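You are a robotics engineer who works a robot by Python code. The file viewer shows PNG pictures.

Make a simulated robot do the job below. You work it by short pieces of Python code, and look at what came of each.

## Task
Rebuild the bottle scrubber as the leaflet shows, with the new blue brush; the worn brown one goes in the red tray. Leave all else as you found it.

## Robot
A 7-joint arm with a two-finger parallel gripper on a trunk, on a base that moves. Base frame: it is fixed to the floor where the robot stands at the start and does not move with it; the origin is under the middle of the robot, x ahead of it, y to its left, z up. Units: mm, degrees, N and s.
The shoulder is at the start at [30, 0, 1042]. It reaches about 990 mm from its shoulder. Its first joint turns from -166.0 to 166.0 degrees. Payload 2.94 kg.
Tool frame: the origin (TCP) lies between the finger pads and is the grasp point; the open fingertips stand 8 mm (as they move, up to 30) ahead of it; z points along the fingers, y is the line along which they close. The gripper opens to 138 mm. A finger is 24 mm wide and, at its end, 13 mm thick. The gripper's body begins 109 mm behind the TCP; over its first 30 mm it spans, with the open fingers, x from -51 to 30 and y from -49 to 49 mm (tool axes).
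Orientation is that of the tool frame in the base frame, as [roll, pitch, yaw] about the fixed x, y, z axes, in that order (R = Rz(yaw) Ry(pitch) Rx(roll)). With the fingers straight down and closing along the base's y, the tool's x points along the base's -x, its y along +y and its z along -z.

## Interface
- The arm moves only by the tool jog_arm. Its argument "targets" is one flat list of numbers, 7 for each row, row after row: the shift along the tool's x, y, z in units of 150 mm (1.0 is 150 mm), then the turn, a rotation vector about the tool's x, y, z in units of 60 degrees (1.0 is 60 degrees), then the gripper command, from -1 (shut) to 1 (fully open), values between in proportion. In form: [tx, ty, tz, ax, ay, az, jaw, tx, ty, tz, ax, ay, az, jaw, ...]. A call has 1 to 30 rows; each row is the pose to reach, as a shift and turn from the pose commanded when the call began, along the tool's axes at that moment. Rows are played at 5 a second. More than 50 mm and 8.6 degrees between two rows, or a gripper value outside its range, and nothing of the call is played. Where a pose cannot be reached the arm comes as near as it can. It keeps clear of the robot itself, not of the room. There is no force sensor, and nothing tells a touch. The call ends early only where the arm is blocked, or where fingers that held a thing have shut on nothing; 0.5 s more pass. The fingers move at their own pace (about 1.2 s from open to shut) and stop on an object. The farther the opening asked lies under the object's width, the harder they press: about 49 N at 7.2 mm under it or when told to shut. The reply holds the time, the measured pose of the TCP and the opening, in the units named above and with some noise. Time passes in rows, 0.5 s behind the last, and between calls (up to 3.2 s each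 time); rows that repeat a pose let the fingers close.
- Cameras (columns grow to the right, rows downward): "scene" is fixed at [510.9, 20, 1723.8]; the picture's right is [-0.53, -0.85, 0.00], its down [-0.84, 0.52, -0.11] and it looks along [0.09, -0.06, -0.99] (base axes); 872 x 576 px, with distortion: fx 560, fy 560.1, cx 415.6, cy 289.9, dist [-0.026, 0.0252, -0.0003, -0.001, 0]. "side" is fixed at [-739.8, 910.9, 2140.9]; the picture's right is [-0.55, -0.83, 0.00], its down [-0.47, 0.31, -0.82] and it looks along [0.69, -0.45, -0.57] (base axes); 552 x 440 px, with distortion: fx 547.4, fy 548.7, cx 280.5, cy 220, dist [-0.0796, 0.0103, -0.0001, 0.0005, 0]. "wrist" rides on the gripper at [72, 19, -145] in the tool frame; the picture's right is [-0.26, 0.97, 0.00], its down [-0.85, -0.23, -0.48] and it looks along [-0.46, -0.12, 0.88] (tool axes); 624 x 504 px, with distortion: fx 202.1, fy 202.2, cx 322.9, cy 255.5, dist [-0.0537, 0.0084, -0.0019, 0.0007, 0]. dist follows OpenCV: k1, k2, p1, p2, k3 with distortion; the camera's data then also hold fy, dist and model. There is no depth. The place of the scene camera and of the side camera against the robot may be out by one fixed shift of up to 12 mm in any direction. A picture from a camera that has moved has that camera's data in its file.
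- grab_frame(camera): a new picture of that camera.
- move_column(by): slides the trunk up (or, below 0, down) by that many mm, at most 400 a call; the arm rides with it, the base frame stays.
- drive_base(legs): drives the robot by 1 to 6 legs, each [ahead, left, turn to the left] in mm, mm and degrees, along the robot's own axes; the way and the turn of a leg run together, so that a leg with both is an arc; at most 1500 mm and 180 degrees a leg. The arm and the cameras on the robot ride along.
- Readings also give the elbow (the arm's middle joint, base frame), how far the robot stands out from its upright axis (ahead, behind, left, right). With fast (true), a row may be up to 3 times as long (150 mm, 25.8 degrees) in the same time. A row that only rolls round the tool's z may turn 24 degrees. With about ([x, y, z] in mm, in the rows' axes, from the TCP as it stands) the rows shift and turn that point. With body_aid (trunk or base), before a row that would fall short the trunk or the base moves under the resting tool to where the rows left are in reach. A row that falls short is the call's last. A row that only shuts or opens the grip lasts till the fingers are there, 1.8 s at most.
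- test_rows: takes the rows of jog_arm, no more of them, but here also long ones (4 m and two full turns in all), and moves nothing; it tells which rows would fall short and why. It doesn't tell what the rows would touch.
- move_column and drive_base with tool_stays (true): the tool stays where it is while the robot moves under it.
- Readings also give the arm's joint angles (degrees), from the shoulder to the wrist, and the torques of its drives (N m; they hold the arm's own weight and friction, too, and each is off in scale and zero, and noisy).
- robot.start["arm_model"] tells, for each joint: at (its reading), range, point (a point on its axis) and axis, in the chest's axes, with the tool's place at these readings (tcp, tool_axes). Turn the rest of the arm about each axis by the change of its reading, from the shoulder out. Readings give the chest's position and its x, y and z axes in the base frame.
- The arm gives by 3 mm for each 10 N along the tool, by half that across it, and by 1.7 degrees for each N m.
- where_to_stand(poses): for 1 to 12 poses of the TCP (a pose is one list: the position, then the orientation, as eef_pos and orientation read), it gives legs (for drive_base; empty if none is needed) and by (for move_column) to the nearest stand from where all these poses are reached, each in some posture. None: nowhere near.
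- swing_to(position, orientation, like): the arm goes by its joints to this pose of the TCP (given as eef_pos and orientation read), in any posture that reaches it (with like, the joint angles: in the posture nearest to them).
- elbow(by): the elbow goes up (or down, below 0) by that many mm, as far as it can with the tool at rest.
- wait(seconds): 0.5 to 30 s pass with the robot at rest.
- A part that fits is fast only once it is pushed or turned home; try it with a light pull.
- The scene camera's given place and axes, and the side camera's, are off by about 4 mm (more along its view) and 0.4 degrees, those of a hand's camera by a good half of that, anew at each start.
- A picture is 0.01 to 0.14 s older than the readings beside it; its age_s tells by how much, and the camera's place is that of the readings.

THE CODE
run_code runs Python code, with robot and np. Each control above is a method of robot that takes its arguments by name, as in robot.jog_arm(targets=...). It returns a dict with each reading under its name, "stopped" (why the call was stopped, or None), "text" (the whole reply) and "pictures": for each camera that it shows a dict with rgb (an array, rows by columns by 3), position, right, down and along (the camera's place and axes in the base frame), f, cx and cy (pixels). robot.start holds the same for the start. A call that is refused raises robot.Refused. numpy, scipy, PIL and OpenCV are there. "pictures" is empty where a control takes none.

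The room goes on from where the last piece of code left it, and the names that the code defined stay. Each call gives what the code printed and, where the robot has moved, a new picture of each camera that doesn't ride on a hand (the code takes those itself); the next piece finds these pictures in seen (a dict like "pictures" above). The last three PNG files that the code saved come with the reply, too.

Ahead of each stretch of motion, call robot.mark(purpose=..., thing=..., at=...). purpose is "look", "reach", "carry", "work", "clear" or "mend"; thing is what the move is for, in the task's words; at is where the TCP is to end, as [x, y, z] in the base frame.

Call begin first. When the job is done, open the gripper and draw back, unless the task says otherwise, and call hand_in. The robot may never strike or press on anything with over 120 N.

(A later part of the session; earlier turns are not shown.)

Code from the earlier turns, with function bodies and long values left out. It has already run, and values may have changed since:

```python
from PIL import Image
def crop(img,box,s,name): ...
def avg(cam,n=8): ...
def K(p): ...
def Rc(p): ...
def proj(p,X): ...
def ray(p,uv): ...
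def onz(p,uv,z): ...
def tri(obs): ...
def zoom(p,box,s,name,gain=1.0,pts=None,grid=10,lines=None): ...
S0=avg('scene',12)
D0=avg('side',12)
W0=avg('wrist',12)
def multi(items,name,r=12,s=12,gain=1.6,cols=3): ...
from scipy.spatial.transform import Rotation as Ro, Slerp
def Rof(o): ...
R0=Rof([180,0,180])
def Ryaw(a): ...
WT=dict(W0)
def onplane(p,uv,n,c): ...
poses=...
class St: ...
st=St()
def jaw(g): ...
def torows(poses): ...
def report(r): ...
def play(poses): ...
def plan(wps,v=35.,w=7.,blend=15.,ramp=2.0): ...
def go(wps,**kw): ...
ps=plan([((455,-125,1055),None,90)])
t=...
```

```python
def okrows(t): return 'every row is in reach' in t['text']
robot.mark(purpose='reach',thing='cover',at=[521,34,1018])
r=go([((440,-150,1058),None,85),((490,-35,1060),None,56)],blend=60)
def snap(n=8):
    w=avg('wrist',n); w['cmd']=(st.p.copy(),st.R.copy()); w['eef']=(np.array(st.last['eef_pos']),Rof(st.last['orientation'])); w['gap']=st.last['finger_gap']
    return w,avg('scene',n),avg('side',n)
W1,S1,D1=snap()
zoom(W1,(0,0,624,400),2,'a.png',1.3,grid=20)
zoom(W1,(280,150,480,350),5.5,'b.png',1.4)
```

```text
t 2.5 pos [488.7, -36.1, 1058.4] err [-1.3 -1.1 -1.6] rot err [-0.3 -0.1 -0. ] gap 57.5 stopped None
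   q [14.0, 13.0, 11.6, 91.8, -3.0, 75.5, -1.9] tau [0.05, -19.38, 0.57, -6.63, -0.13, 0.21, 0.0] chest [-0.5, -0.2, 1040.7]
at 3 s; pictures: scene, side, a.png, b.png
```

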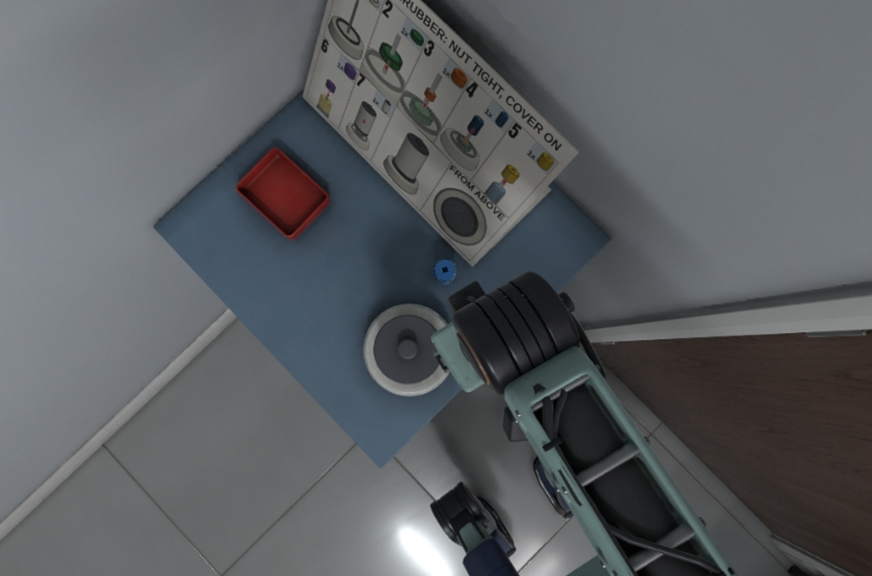

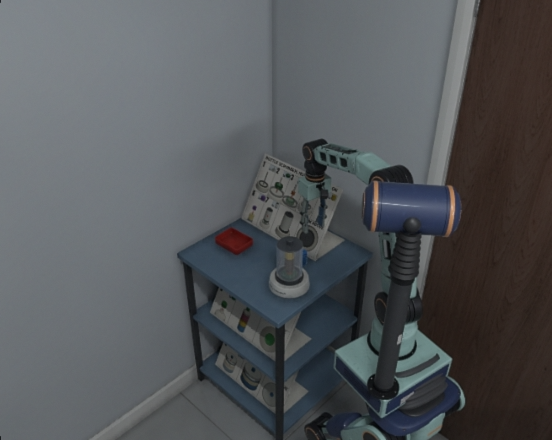

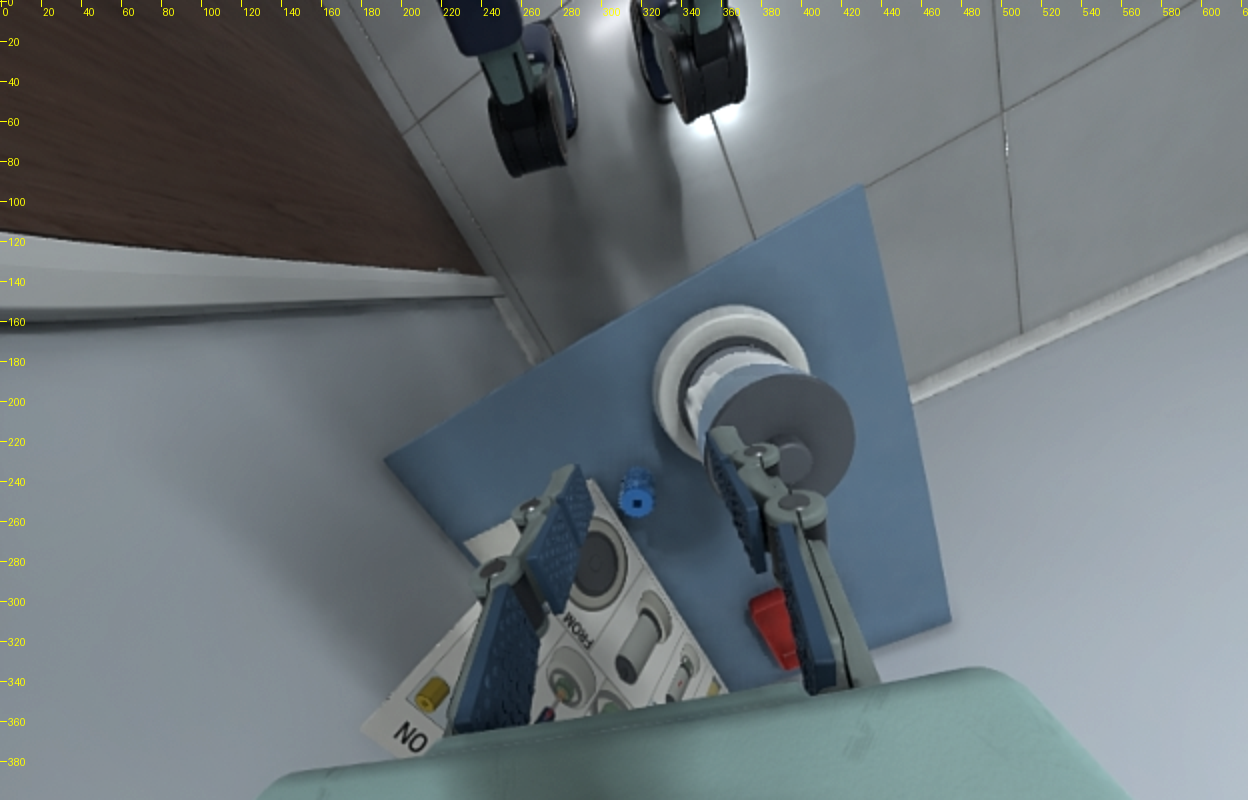

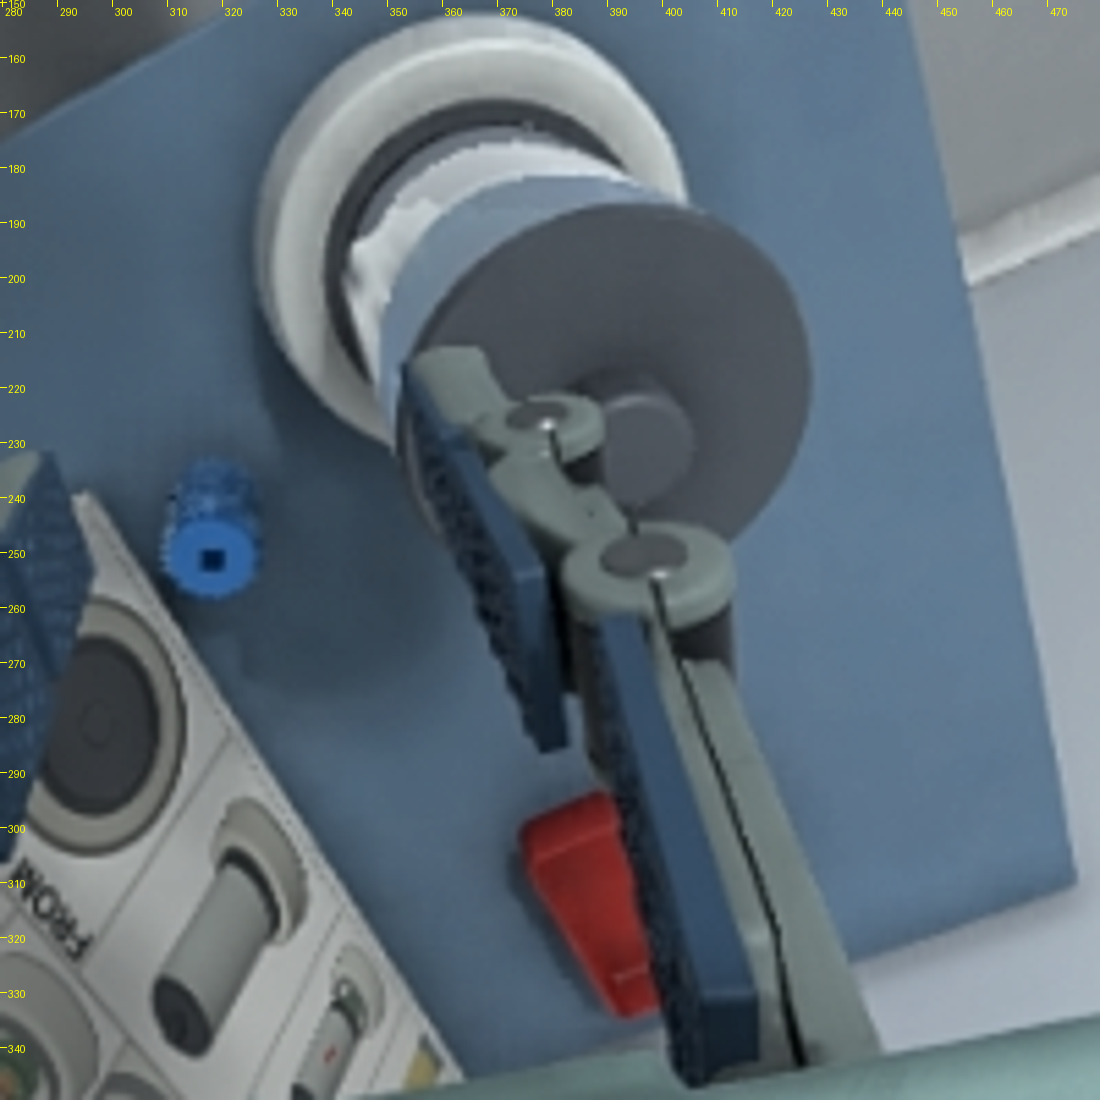

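```python
print(W1['position'],W1['eef'][0])
multi([(W1,(475.5,310)),(W1,(431,90.5)),(W1,(191.5,229)),(W1,(287.5,231.7)),(W1,(352.7,216)),(W1,(395.5,231)),(W1,(501,55)),(W1,(208.5,60)),(W1,(180,363)),(W0,(563,63)),(W0,(261,66)),(W0,(418,264)),(S0,(220,574)),(S0,(651,433)),(S0,(578.5,152)),(S0,(472,266.5))],'a.png',s=12,cols=4,gain=1.4)
```

```text
[ 417.3  -15.3 1203.2] [ 488.7  -36.1 1058.4]
at 3 s; pictures: a.png
```

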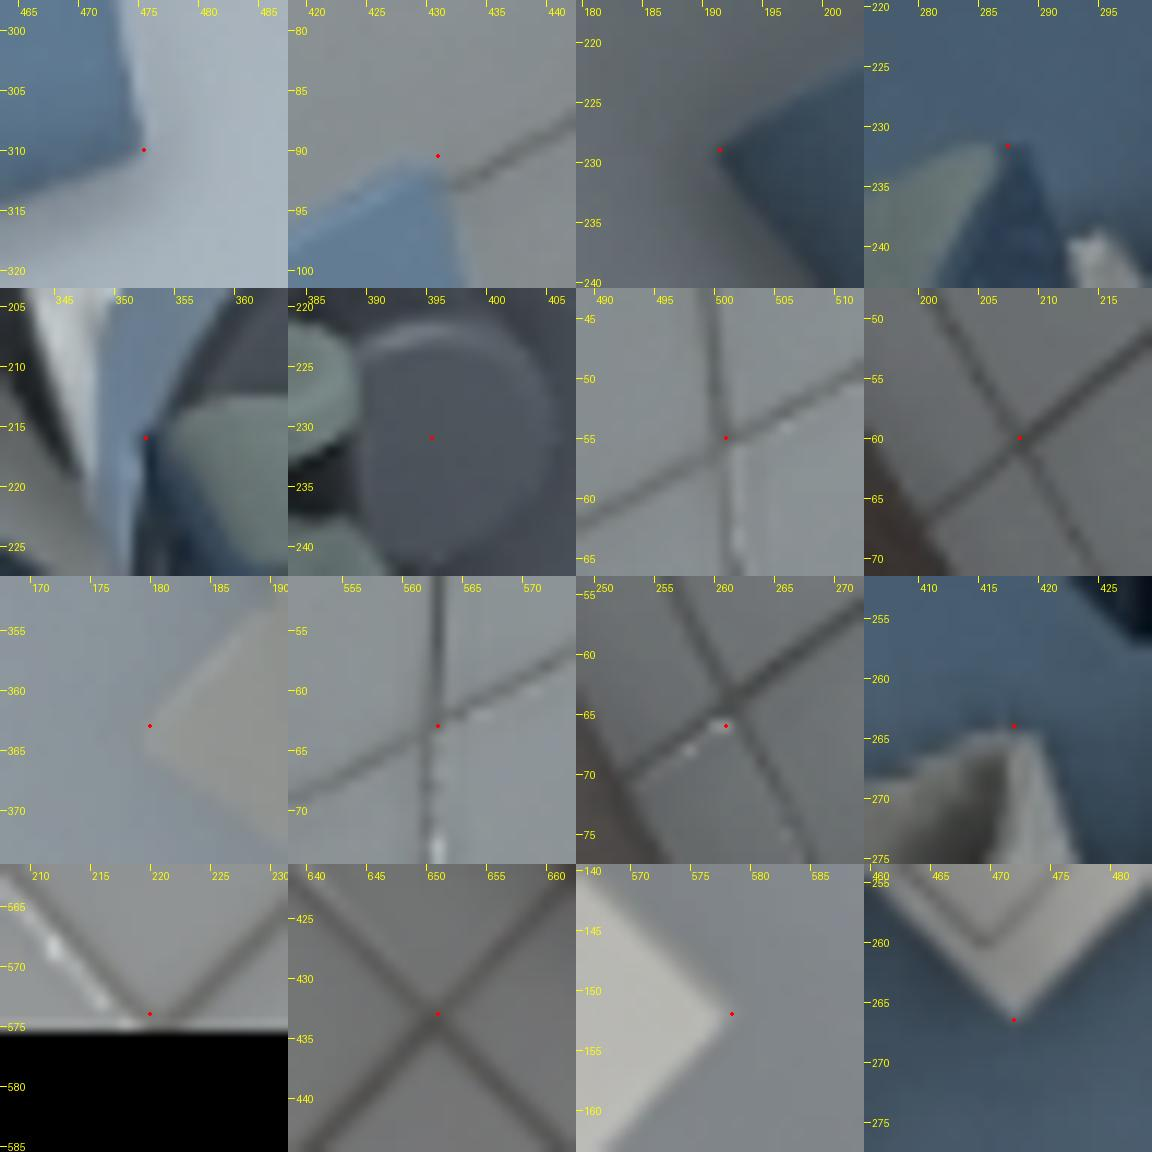

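```python
from scipy.optimize import least_squares
CAMT=np.array([71.9,19.3,-145.])
def corr(p,x):
    """x: shift (cam axes), rotvec deg (cam axes)"""
    R=Rc(p); q=dict(p); q['position']=np.array(p['position'])+R.T@x[:3]
    R2=Ro.from_rotvec(x[3:6],degrees=True).as_matrix()@R
    q['right'],q['down'],q['along']=R2; return q
# nominal mount: looks at the tool axis
az=np.arctan2(19.3,71.9); el=np.arcsin(0.4757)
al=np.array([-np.cos(az)*np.sin(el),-np.sin(az)*np.sin(el),np.cos(el)]); ri=np.array([-np.sin(az),np.cos(az),0])
WN=dict(W0); WN['position']=CAMT; WN['right']=ri; WN['along']=al; WN['down']=np.cross(al,ri)
def toolof(w):
    R=Rc(w).T@Rc(WN); return np.array(w['position'])-R@CAMT,R
for w in (W0,W1):
    p,R=toolof(w); print(p,Ro.from_matrix(R@R0.T).as_rotvec(degrees=True))
OBS={'L':[('S',S0,(152.3,226.2)),('D',D0,(176.5,253.2)),('W',W0,(571.4,330.2)),('W',W1,(475.3,310.2))],
'N':[('S',S0,(380,468.9)),('D',D0,(278,323.3)),('W',W0,(603.3,114.8)),('W',W1,(430.8,90.2))],
'R':[('S',S0,(611.2,238.2)),('D',D0,(372.5,252.7)),('W',W0,(304.3,254.2)),('W',W1,(191,229))],
'knob':[('S',S0,(407.3,348.7)),('D',D0,(289.3,239.0)),('W',W1,(395.3,231.4))],
'blue':[('S',S0,(444.6,269.3)),('W',W1,(318.2,251.3))],
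'f1':[('S',S0,(220,576)),('W',W0,(562.5,63.3)),('W',W1,(501,55.3))],
'f2':[('S',S0,(650.7,433.4)),('W',W0,(261.5,63.8)),('W',W1,(208.5,60.4))],
'lt':[('S',S0,(578.5,152)),('D',D0,(342.5,189.5)),('W',W1,(178.8,364))],
'lc':[('S',S0,(472,266.7)),('D',D0,(315.3,261)),('W',W0,(419.8,264.3)),('W',W1,(295.3,238.5))]}
FING=[((240,252.3),1,-69,0),((252,274.3),-1,-69,0),((407.3,211.5),1,69,0),((407.8,236.5),-1,69,0),((289,231.5),1,-28.5,1),((352.5,215.7),1,28.5,1),((296.7,253.5),-1,-28.5,1)]
def BA(OBS,FING):
    names=list(OBS); X0=[tri([(p,uv) for c,p,uv in OBS[n]])[0] for n in names]
    nz=max(f[3] for f in FING)+1
    def res(x):
        c={'S':x[0:6],'D':x[6:12],'W':x[12:18]}; X=x[18:18+3*len(names)].reshape(-1,3); e=x[18+3*len(names):]
        r=[x[0:3]/8,x[3:6]/.35,x[6:9]/8,x[9:12]/.35,x[12:15]/2,x[15:18]/.22]
        for n,Xi in zip(names,X):
            for k,p,uv in OBS[n]: r.append((proj(corr(p,c[k]),Xi)[0]-uv)/.5)
            if n in 'LNR': r.append([(Xi[2]-e[0])/.3])
            if n in('f1','f2'): r.append([Xi[2]/1.])
        for uv,sx,y,i in FING: r.append((proj(corr(WN,c['W']),[sx*e[1],y,e[2+i]])[0]-uv)/.7)
        r.append([(e[1]-11.5)/.5,(e[2]-7.5)/1.])
        return np.concatenate(r)
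    s=least_squares(res,np.r_[np.zeros(18),np.ravel(X0),790,12,8,[28]*(nz-1)])
    x=s.x; print('cost',s.cost,len(s.fun)-len(x)); print('S',x[:6],'D',x[6:12],'W',x[12:18])
    for n,Xi in zip(names,x[18:18+3*len(names)].reshape(-1,3)): print(n,Xi)
    print('extra',x[18+3*len(names):]); print(s.fun[18:])
    return {'S':x[0:6],'D':x[6:12],'W':x[12:18]}
CAL=BA(OBS,FING)
```

```text
[ 389.77 -284.89 1003.1 ] [ 0.11 -0.03 -0.29]
[ 489.22  -35.68 1058.36] [-0.34 -0.03 -0.17]
cost 25.29471383502695 50
S [-9.44  3.44  7.97 -0.1   0.06  0.26] D [-0.26  6.76  6.64  0.06 -0.04  0.02] W [-0.56  1.69  2.92  0.11 -0.2   0.47]
L [928.86 303.31 779.24]
N [381.23 179.38 779.25]
R [ 500.75 -353.29  779.18]
knob [520.75  38.24 993.16]
blue [598.09 -75.57 840.92]
f1 [251.13 864.86   0.04]
f2 [ -70.46 -442.92    0.03]
lt [ 616.45 -271.14 1043.61]
lc [ 582.52 -124.76  784.93]
extra [779.22  11.33   6.87  26.17]
[-0.45 -0.07  1.16  0.05 -0.48 -1.07  0.57  0.75  0.04 -0.05 -1.44 -0.37
  0.55  0.1  -1.98  0.04  1.09  0.08 -0.22  0.14 -0.15 -0.28  0.39 -0.07
 -0.84  0.27 -0.13 -0.34  0.85  0.56  0.76 -0.38  0.81 -0.04  0.02 -0.06
  0.01  0.24  0.43 -0.33 -0.61  0.48  1.22  0.04 -0.05  0.04 -0.39  0.12
  0.32 -0.12  0.03 -0.23 -0.03  0.28 -0.18 -0.13 -0.08  1.26  0.09 -1.48
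 -0.86 -0.4  -0.67  1.31  0.48  0.82 -1.01 -0.58 -1.36 -0.57 -0.21  1.11
  1.91  0.19  0.28 -1.24  0.79  0.31 -0.3  -0.35 -0.63]
at 3 s; pictures: none, as the robot has not moved
```

```python
robot.mark(purpose='reach',thing='cover',at=[521,38,1009])
r=go([((521.3,38.7,1058),None,50),((521.3,38.7,1030),None,48)],blend=25,v=25)
W2,S2,D2=snap()
print(toolof(W2)[0])
def circ(c,r,n=48):
    a=np.linspace(0,2*np.pi,n+1); return np.c_[c[0]+r*np.cos(a),c[1]+r*np.sin(a),np.full(n+1,c[2])]
cW=lambda w:corr(w,CAL['W']); cS=lambda w:corr(w,CAL['S']); cD=lambda w:corr(w,CAL['D'])
pts=np.r_[circ((520.7,38.2,993),12.7,16),circ((520.7,38.2,975),46,32),circ((520.7,38.2,780),77,32)]
zoom(W2,(250,130,400,290),7,'a.png',1.5,pts=proj(cW(W2),pts))
zoom(D2,(255,205,325,305),11,'b.png',1.6,pts=proj(cD(D2),pts))
```

```text
t 4.4 pos [520.6, 38.5, 1030.5] err [-0.7 -0.2  0.5] rot err [-0.  -0.2 -0.1] gap 49.1 stopped None
   q [6.5, 19.0, 14.0, 88.5, -4.7, 72.9, 8.2] tau [0.05, -21.72, 1.16, -7.2, -0.15, 0.15, 0.02] chest [-0.5, -0.2, 1040.7]
[ 521.48   37.74 1031.02]
at 4 s; pictures: scene, side, a.png, b.png
```

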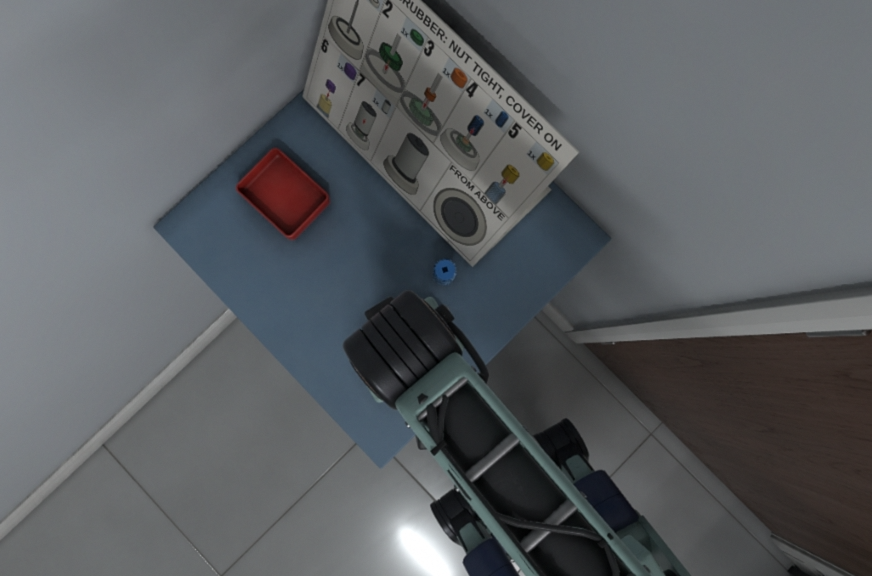

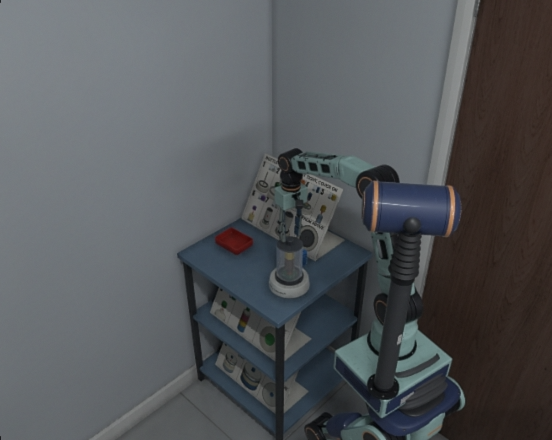

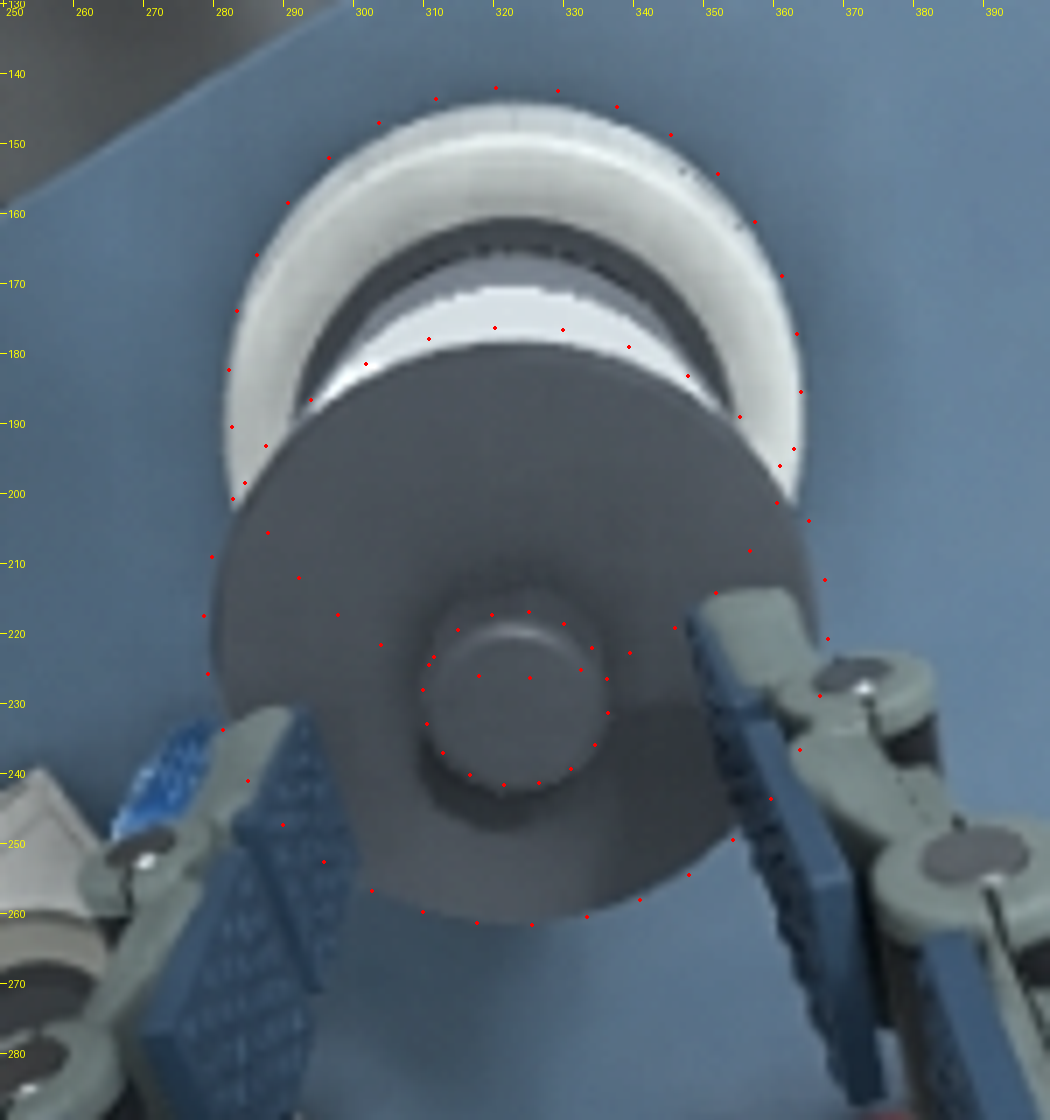

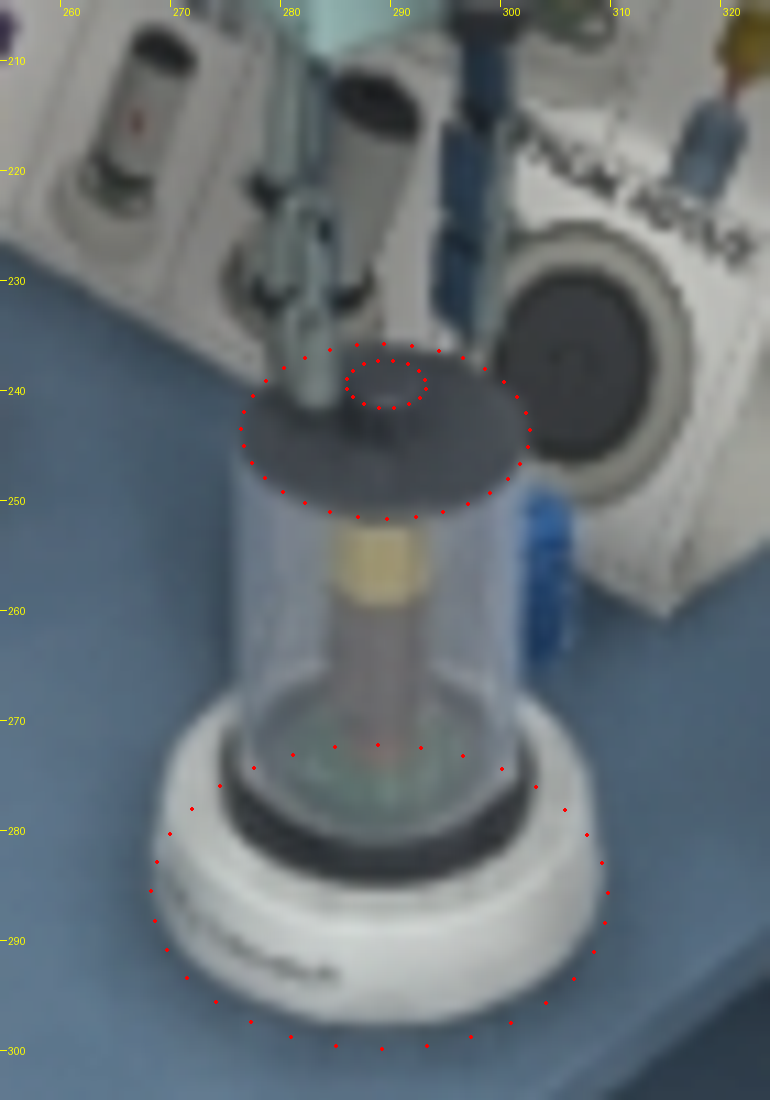

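```python
ps=plan([((521.8,38.6,1009),None,40)],v=12)
ps.append((ps[-1][0],ps[-1][1],0))
r=play(ps)
W3,S3,D3=snap()
robot.mark(purpose='work',thing='cover',at=[522,39,1017])
r=go([((521.8,38.6,1017),None,0)],v=4,ramp=1)
W4,S4,D4=snap()
def side_by(items,box,s,name,gain=1.5,cols=None,pts=None):
    ims=[]
    for i,p in enumerate(items):
        zoom(p,box,s,'_t.bmp',gain,pts=None if pts is None else pts[i]); ims.append(Image.open('_t.bmp').copy())
    cols=cols or len(ims); w,h=ims[0].size
    out=Image.new('RGB',(w*cols,h*((len(ims)+cols-1)//cols)))
    for i,im in enumerate(ims): out.paste(im,((i%cols)*w,(i//cols)*h))
    out.save(name)
side_by([W3,W4],(260,130,390,290),5.5,'a.png')
side_by([D3,D4],(260,205,320,305),10,'b.png')
```

```text
t 6.1 pos [522.2, 38.7, 1008.4] err [ 0.4  0.1 -0.6] rot err [ 0.1 -0.2 -0.1] gap 25.1 stopped None
   q [6.4, 20.0, 13.8, 90.7, -4.9, 69.7, 8.4] tau [-0.22, -21.21, 1.19, -6.56, -0.32, 0.23, 0.05] chest [-0.5, -0.2, 1040.7]
t 7.0 pos [522.3, 38.3, 1016.2] err [ 0.5 -0.3 -0.8] rot err [ 0.1 -0.2 -0.1] gap 25.1 stopped None
   q [6.4, 19.6, 13.9, 89.8, -4.8, 70.9, 8.3] tau [-0.16, -22.56, 1.19, -7.33, -0.2, 0.24, 0.03] chest [-0.5, -0.2, 1040.7]
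at 7 s; pictures: scene, side, a.png, b.png
```

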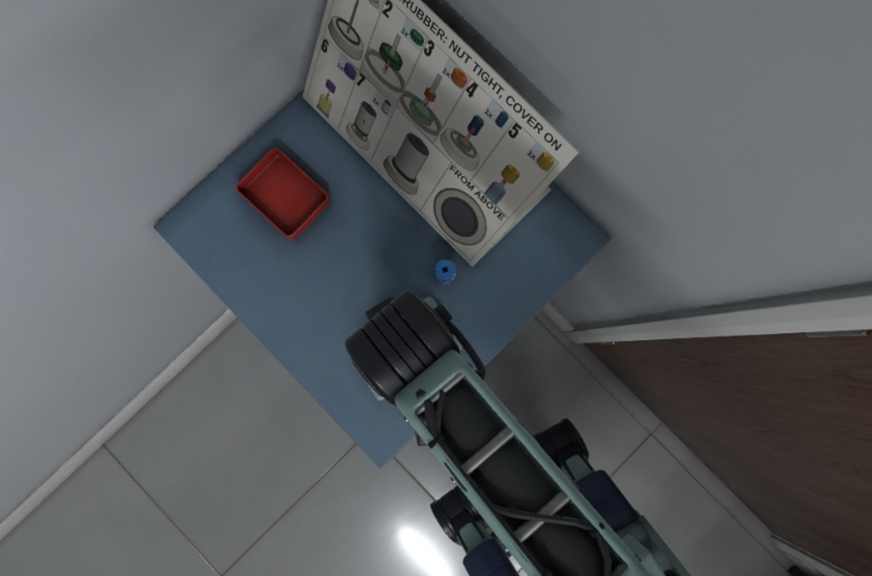

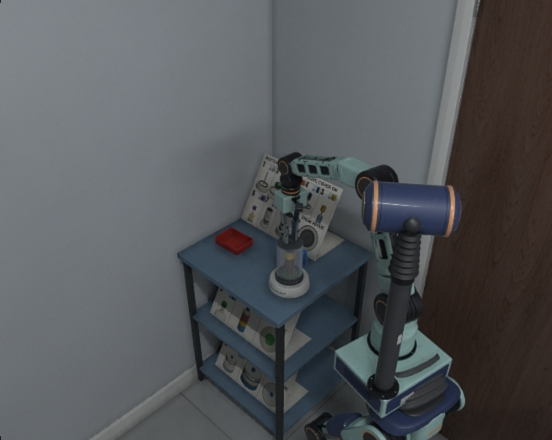

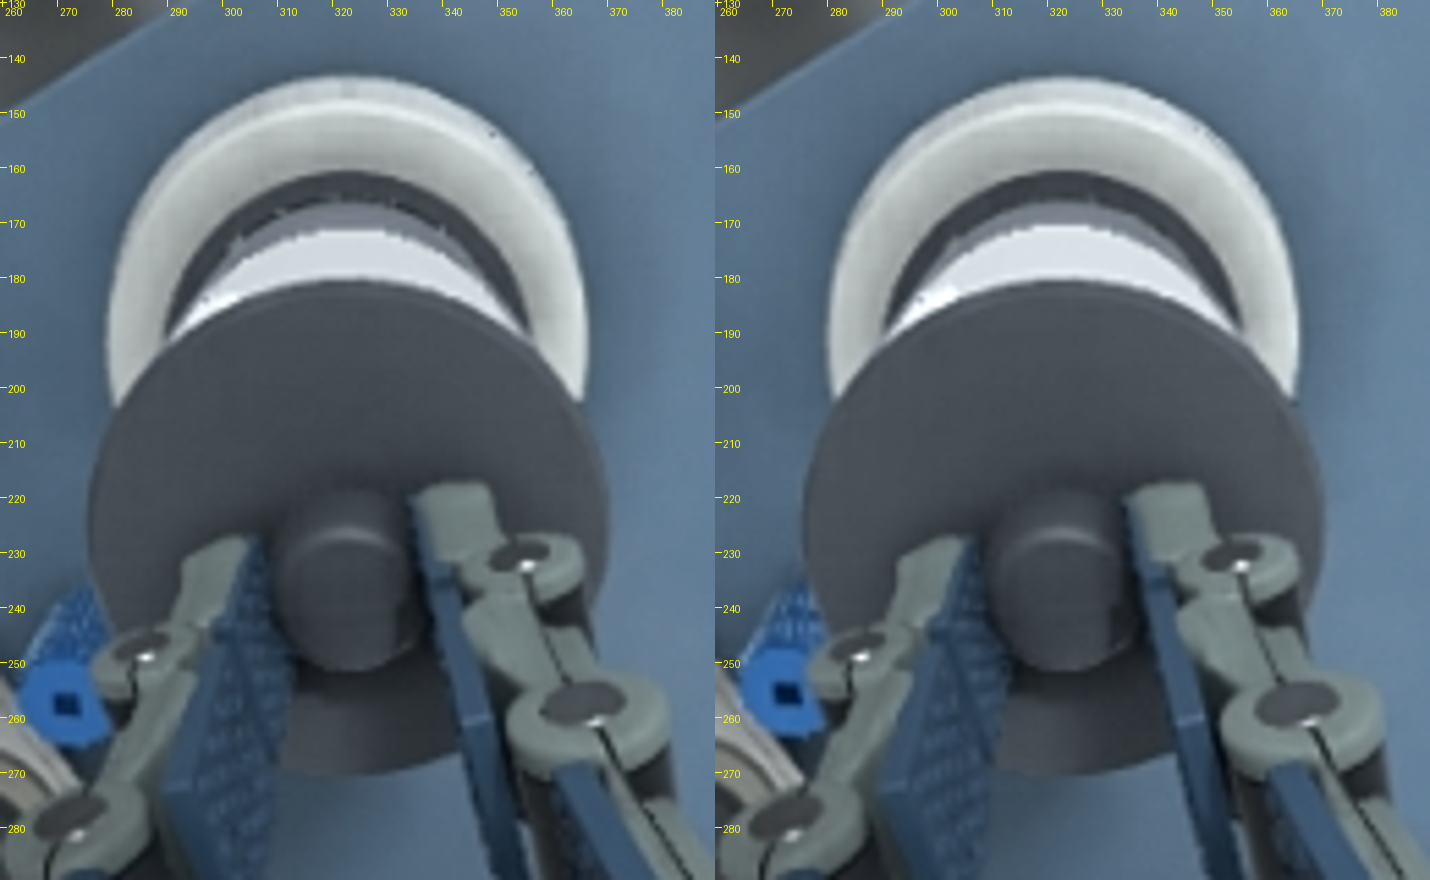

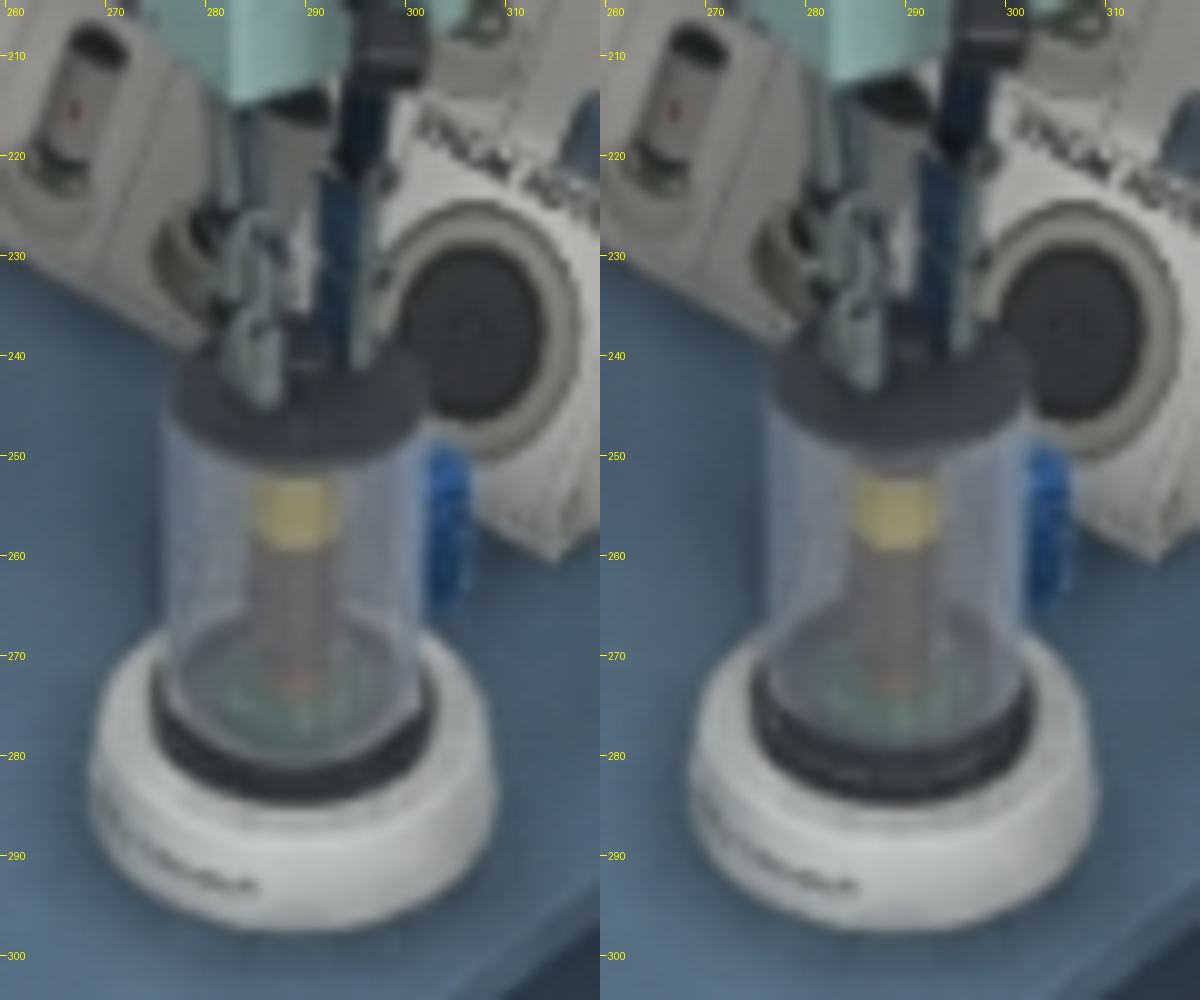

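```python
robot.mark(purpose='carry',thing='cover',at=[635,155,969])
r=go([((521.8,38.6,1195),None,0),((635,155,1180),None,0),((635,155,995),None,0)],v=[28,35,35],blend=25)
W5,S5,D5=snap()
zoom(W5,(230,110,400,290),6,'a.png',1.5)
pts=np.r_[circ((635,155,961),45.5,32),circ((635,155,806),47,32)]
zoom(D5,(215,215,325,305),10,'b.png',1.6,pts=proj(cD(D5),pts))
zoom(S5,(355,295,465,405),9,'c.png',1.5)
```

```text
NOT PLAYED would fall short: row 12, 13, 14 (row 12: joint 6 at its end (1 is at the shoulder); short by 35.0 mm and 0.0 degrees; another posture of the arm reaches the last pose; with body_aid the robot looks for a place from which the rows are in reach)
at 7 s; pictures: scene, side, a.png, b.png, c.png
```

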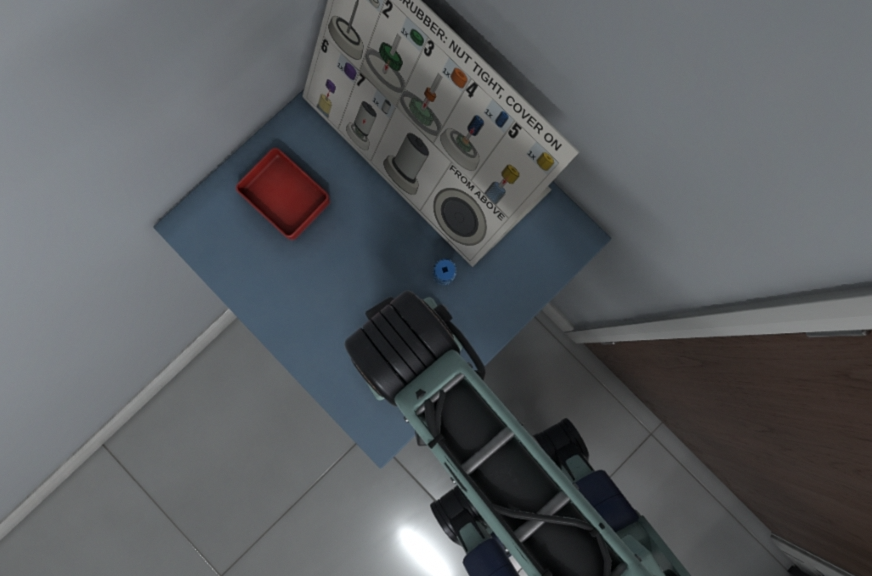

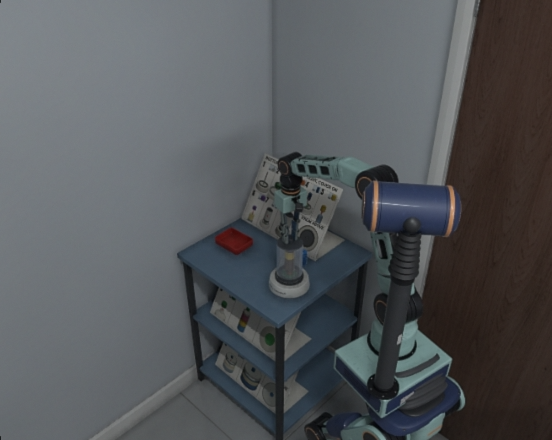

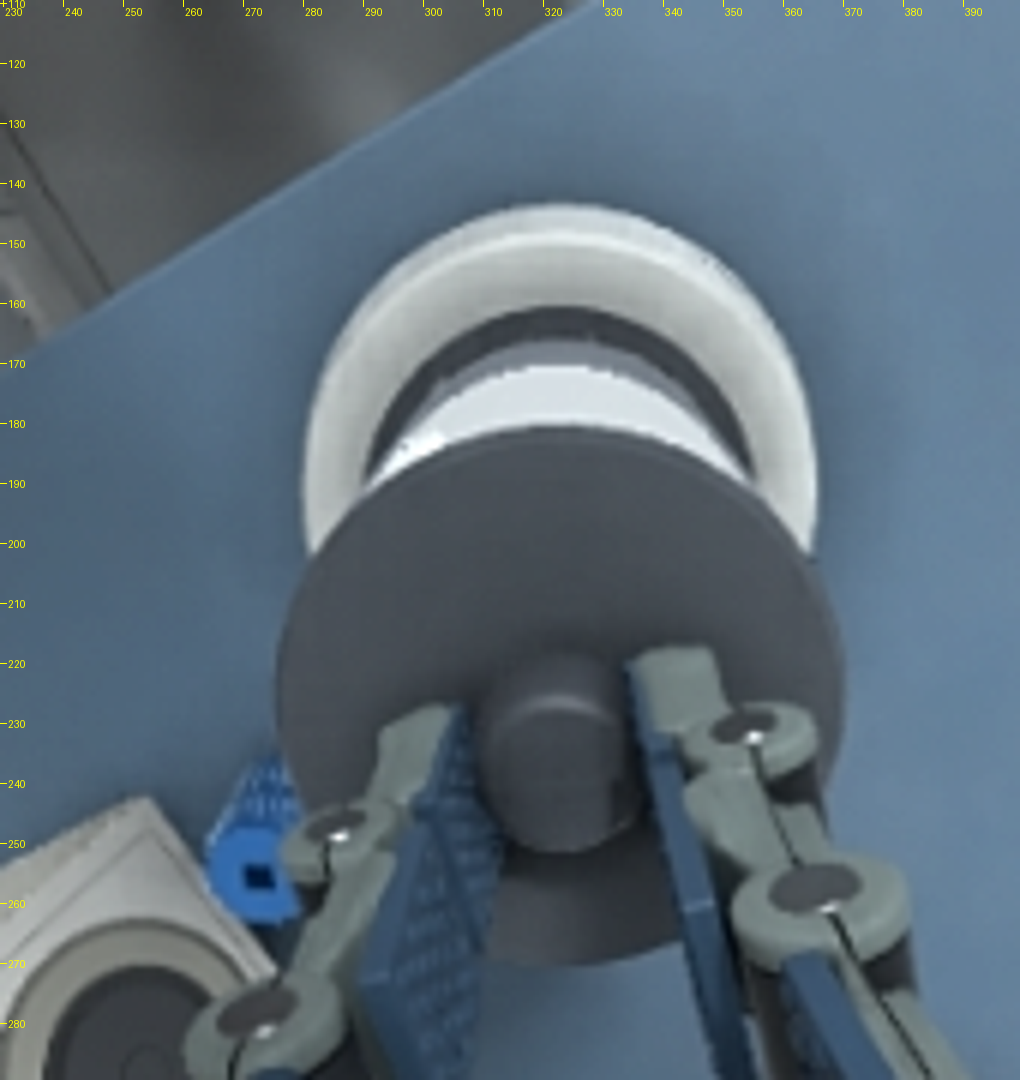

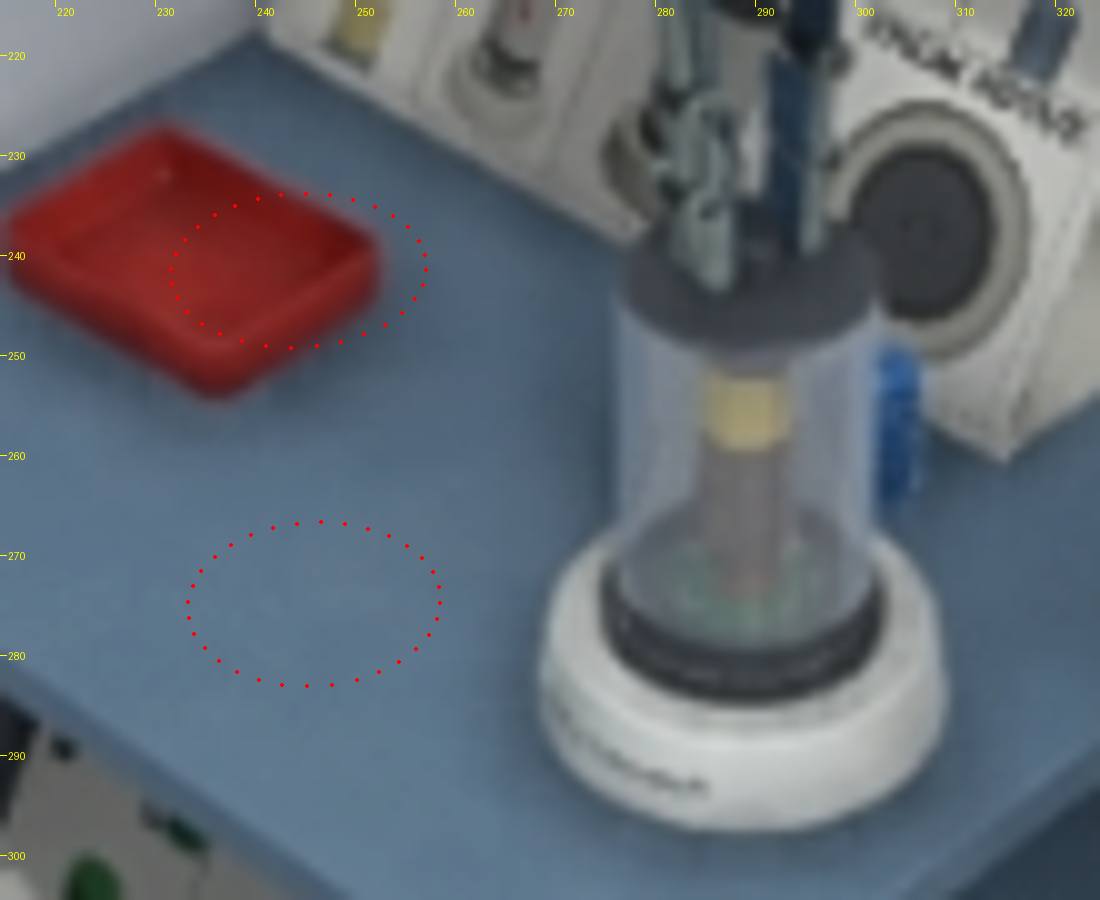

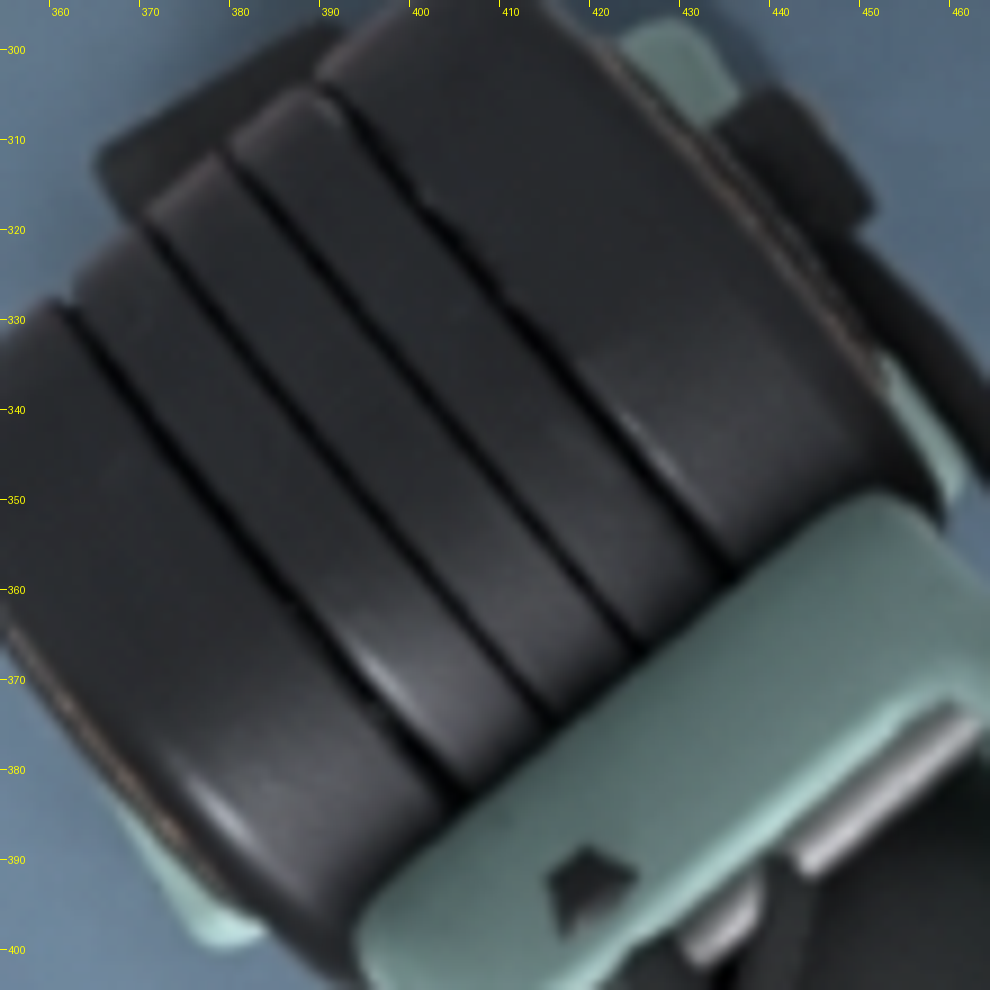

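```python
for z in (815,820,825,830,835,840):
    print(z,[round(proj(cD(D4),circ((521.3,38.2,z),rr,200))[:,1].max(),1) for rr in (45.5,50,68)],[round(proj(cW(W0),circ((521.3,38.2,z),rr,200))[:,0].min(),1) for rr in (45.5,50,68)])
pts=np.concatenate([circ((521.3,38.2,z),rr,40) for z,rr in ((782,76),(820,70),(822,50),(835,45.5),(855,15),(920,16),(948,16),(975,45.5))])
zoom(W0,(440,160,624,320),6,'a.png',1.4,pts=proj(cW(W0),pts))
ps=plan([((521.8,38.6,1185),None,0),((574,98,1172),None,0),((628,156,1105),None,0),((628,156,990),None,0)],v=[28,32,32,32],blend=22)
print(len(ps),robot.test_rows(targets=torows(ps))['text']); print(np.array([p[0] for p in ps]))
```

```text
815 [np.float64(286.6), np.float64(287.4), np.float64(290.8)] [np.float64(490.0), np.float64(487.5), np.float64(477.6)]
820 [np.float64(285.6), np.float64(286.4), np.float64(289.8)] [np.float64(492.0), np.float64(489.5), np.float64(479.4)]
825 [np.float64(284.5), np.float64(285.3), np.float64(288.7)] [np.float64(494.0), np.float64(491.5), np.float64(481.2)]
830 [np.float64(283.5), np.float64(284.3), np.float64(287.7)] [np.float64(496.1), np.float64(493.5), np.float64(483.2)]
835 [np.float64(282.4), np.float64(283.2), np.float64(286.6)] [np.float64(498.2), np.float64(495.6), np.float64(485.1)]
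840 [np.float64(281.3), np.float64(282.2), np.float64(285.5)] [np.float64(500.4), np.float64(497.7), np.float64(487.1)]
18 every row is in reach
[[ 521.8    38.6  1023.71]
 [ 521.8    38.6  1043.85]
 [ 521.8    38.6  1070.69]
 [ 521.8    38.6  1097.54]
 [ 521.8    38.6  1124.39]
 [ 521.8    38.6  1151.23]
 [ 523.48   40.52 1175.08]
 [ 536.63   55.48 1181.31]
 [ 556.62   78.22 1176.33]
 [ 575.6    99.56 1167.64]
 [ 592.05  117.38 1149.61]
 [ 608.01  134.53 1129.8 ]
 [ 622.77  150.39 1109.17]
 [ 628.    156.   1082.05]
 [ 628.    156.   1051.36]
 [ 628.    156.   1020.68]
 [ 628.    156.    997.67]
 [ 628.    156.    990.  ]]
at 7 s; pictures: scene, side, a.png
```

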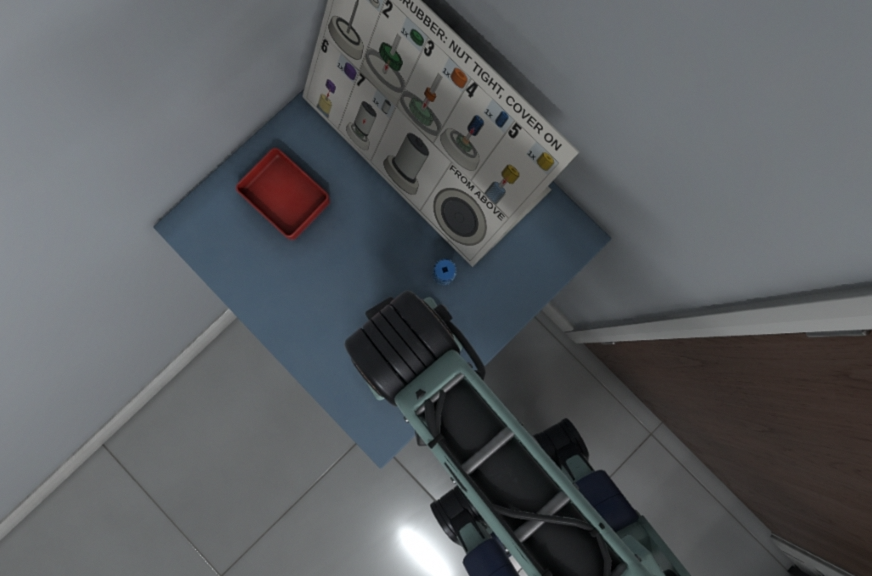

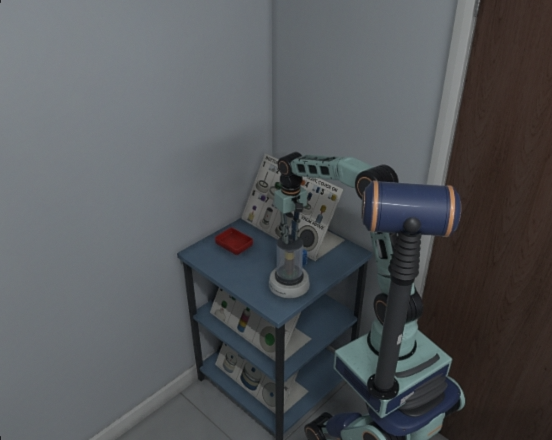

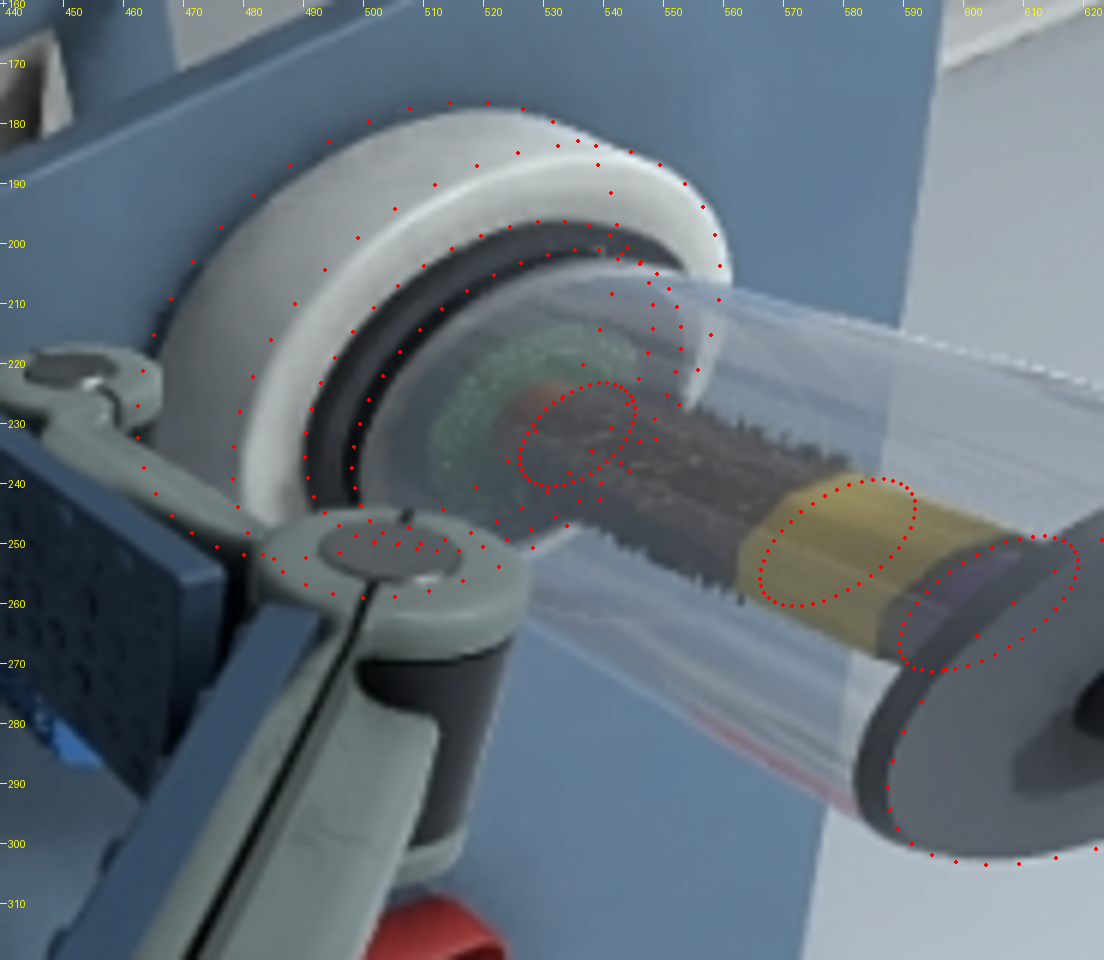

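```python
robot.mark(purpose='carry',thing='cover',at=[628,156,967])
r=play(ps)
W5,S5,D5=snap()
zoom(W5,(190,110,400,290),5.5,'a.png',1.5)
pts=np.r_[circ((627.5,155.6,956),45.5,32),circ((627.5,155.6,803),45.5,32)]
zoom(D5,(215,215,325,305),10,'b.png',1.6,pts=proj(cD(D5),pts))
zoom(S5,(355,295,465,405),9,'c.png',1.5)
```

```text
t 11.0 pos [629.3, 154.9, 990.6] err [ 1.3 -1.1  0.6] rot err [ 0.1 -0.2 -0.1] gap 25.1 stopped None
   q [-6.6, 42.9, 15.9, 57.3, -10.9, 80.9, 20.1] tau [0.36, -30.63, 1.79, -7.52, -0.15, 0.26, -0.03] chest [-0.3, -0.2, 1040.7]
at 11 s; pictures: scene, side, a.png, b.png, c.png
```

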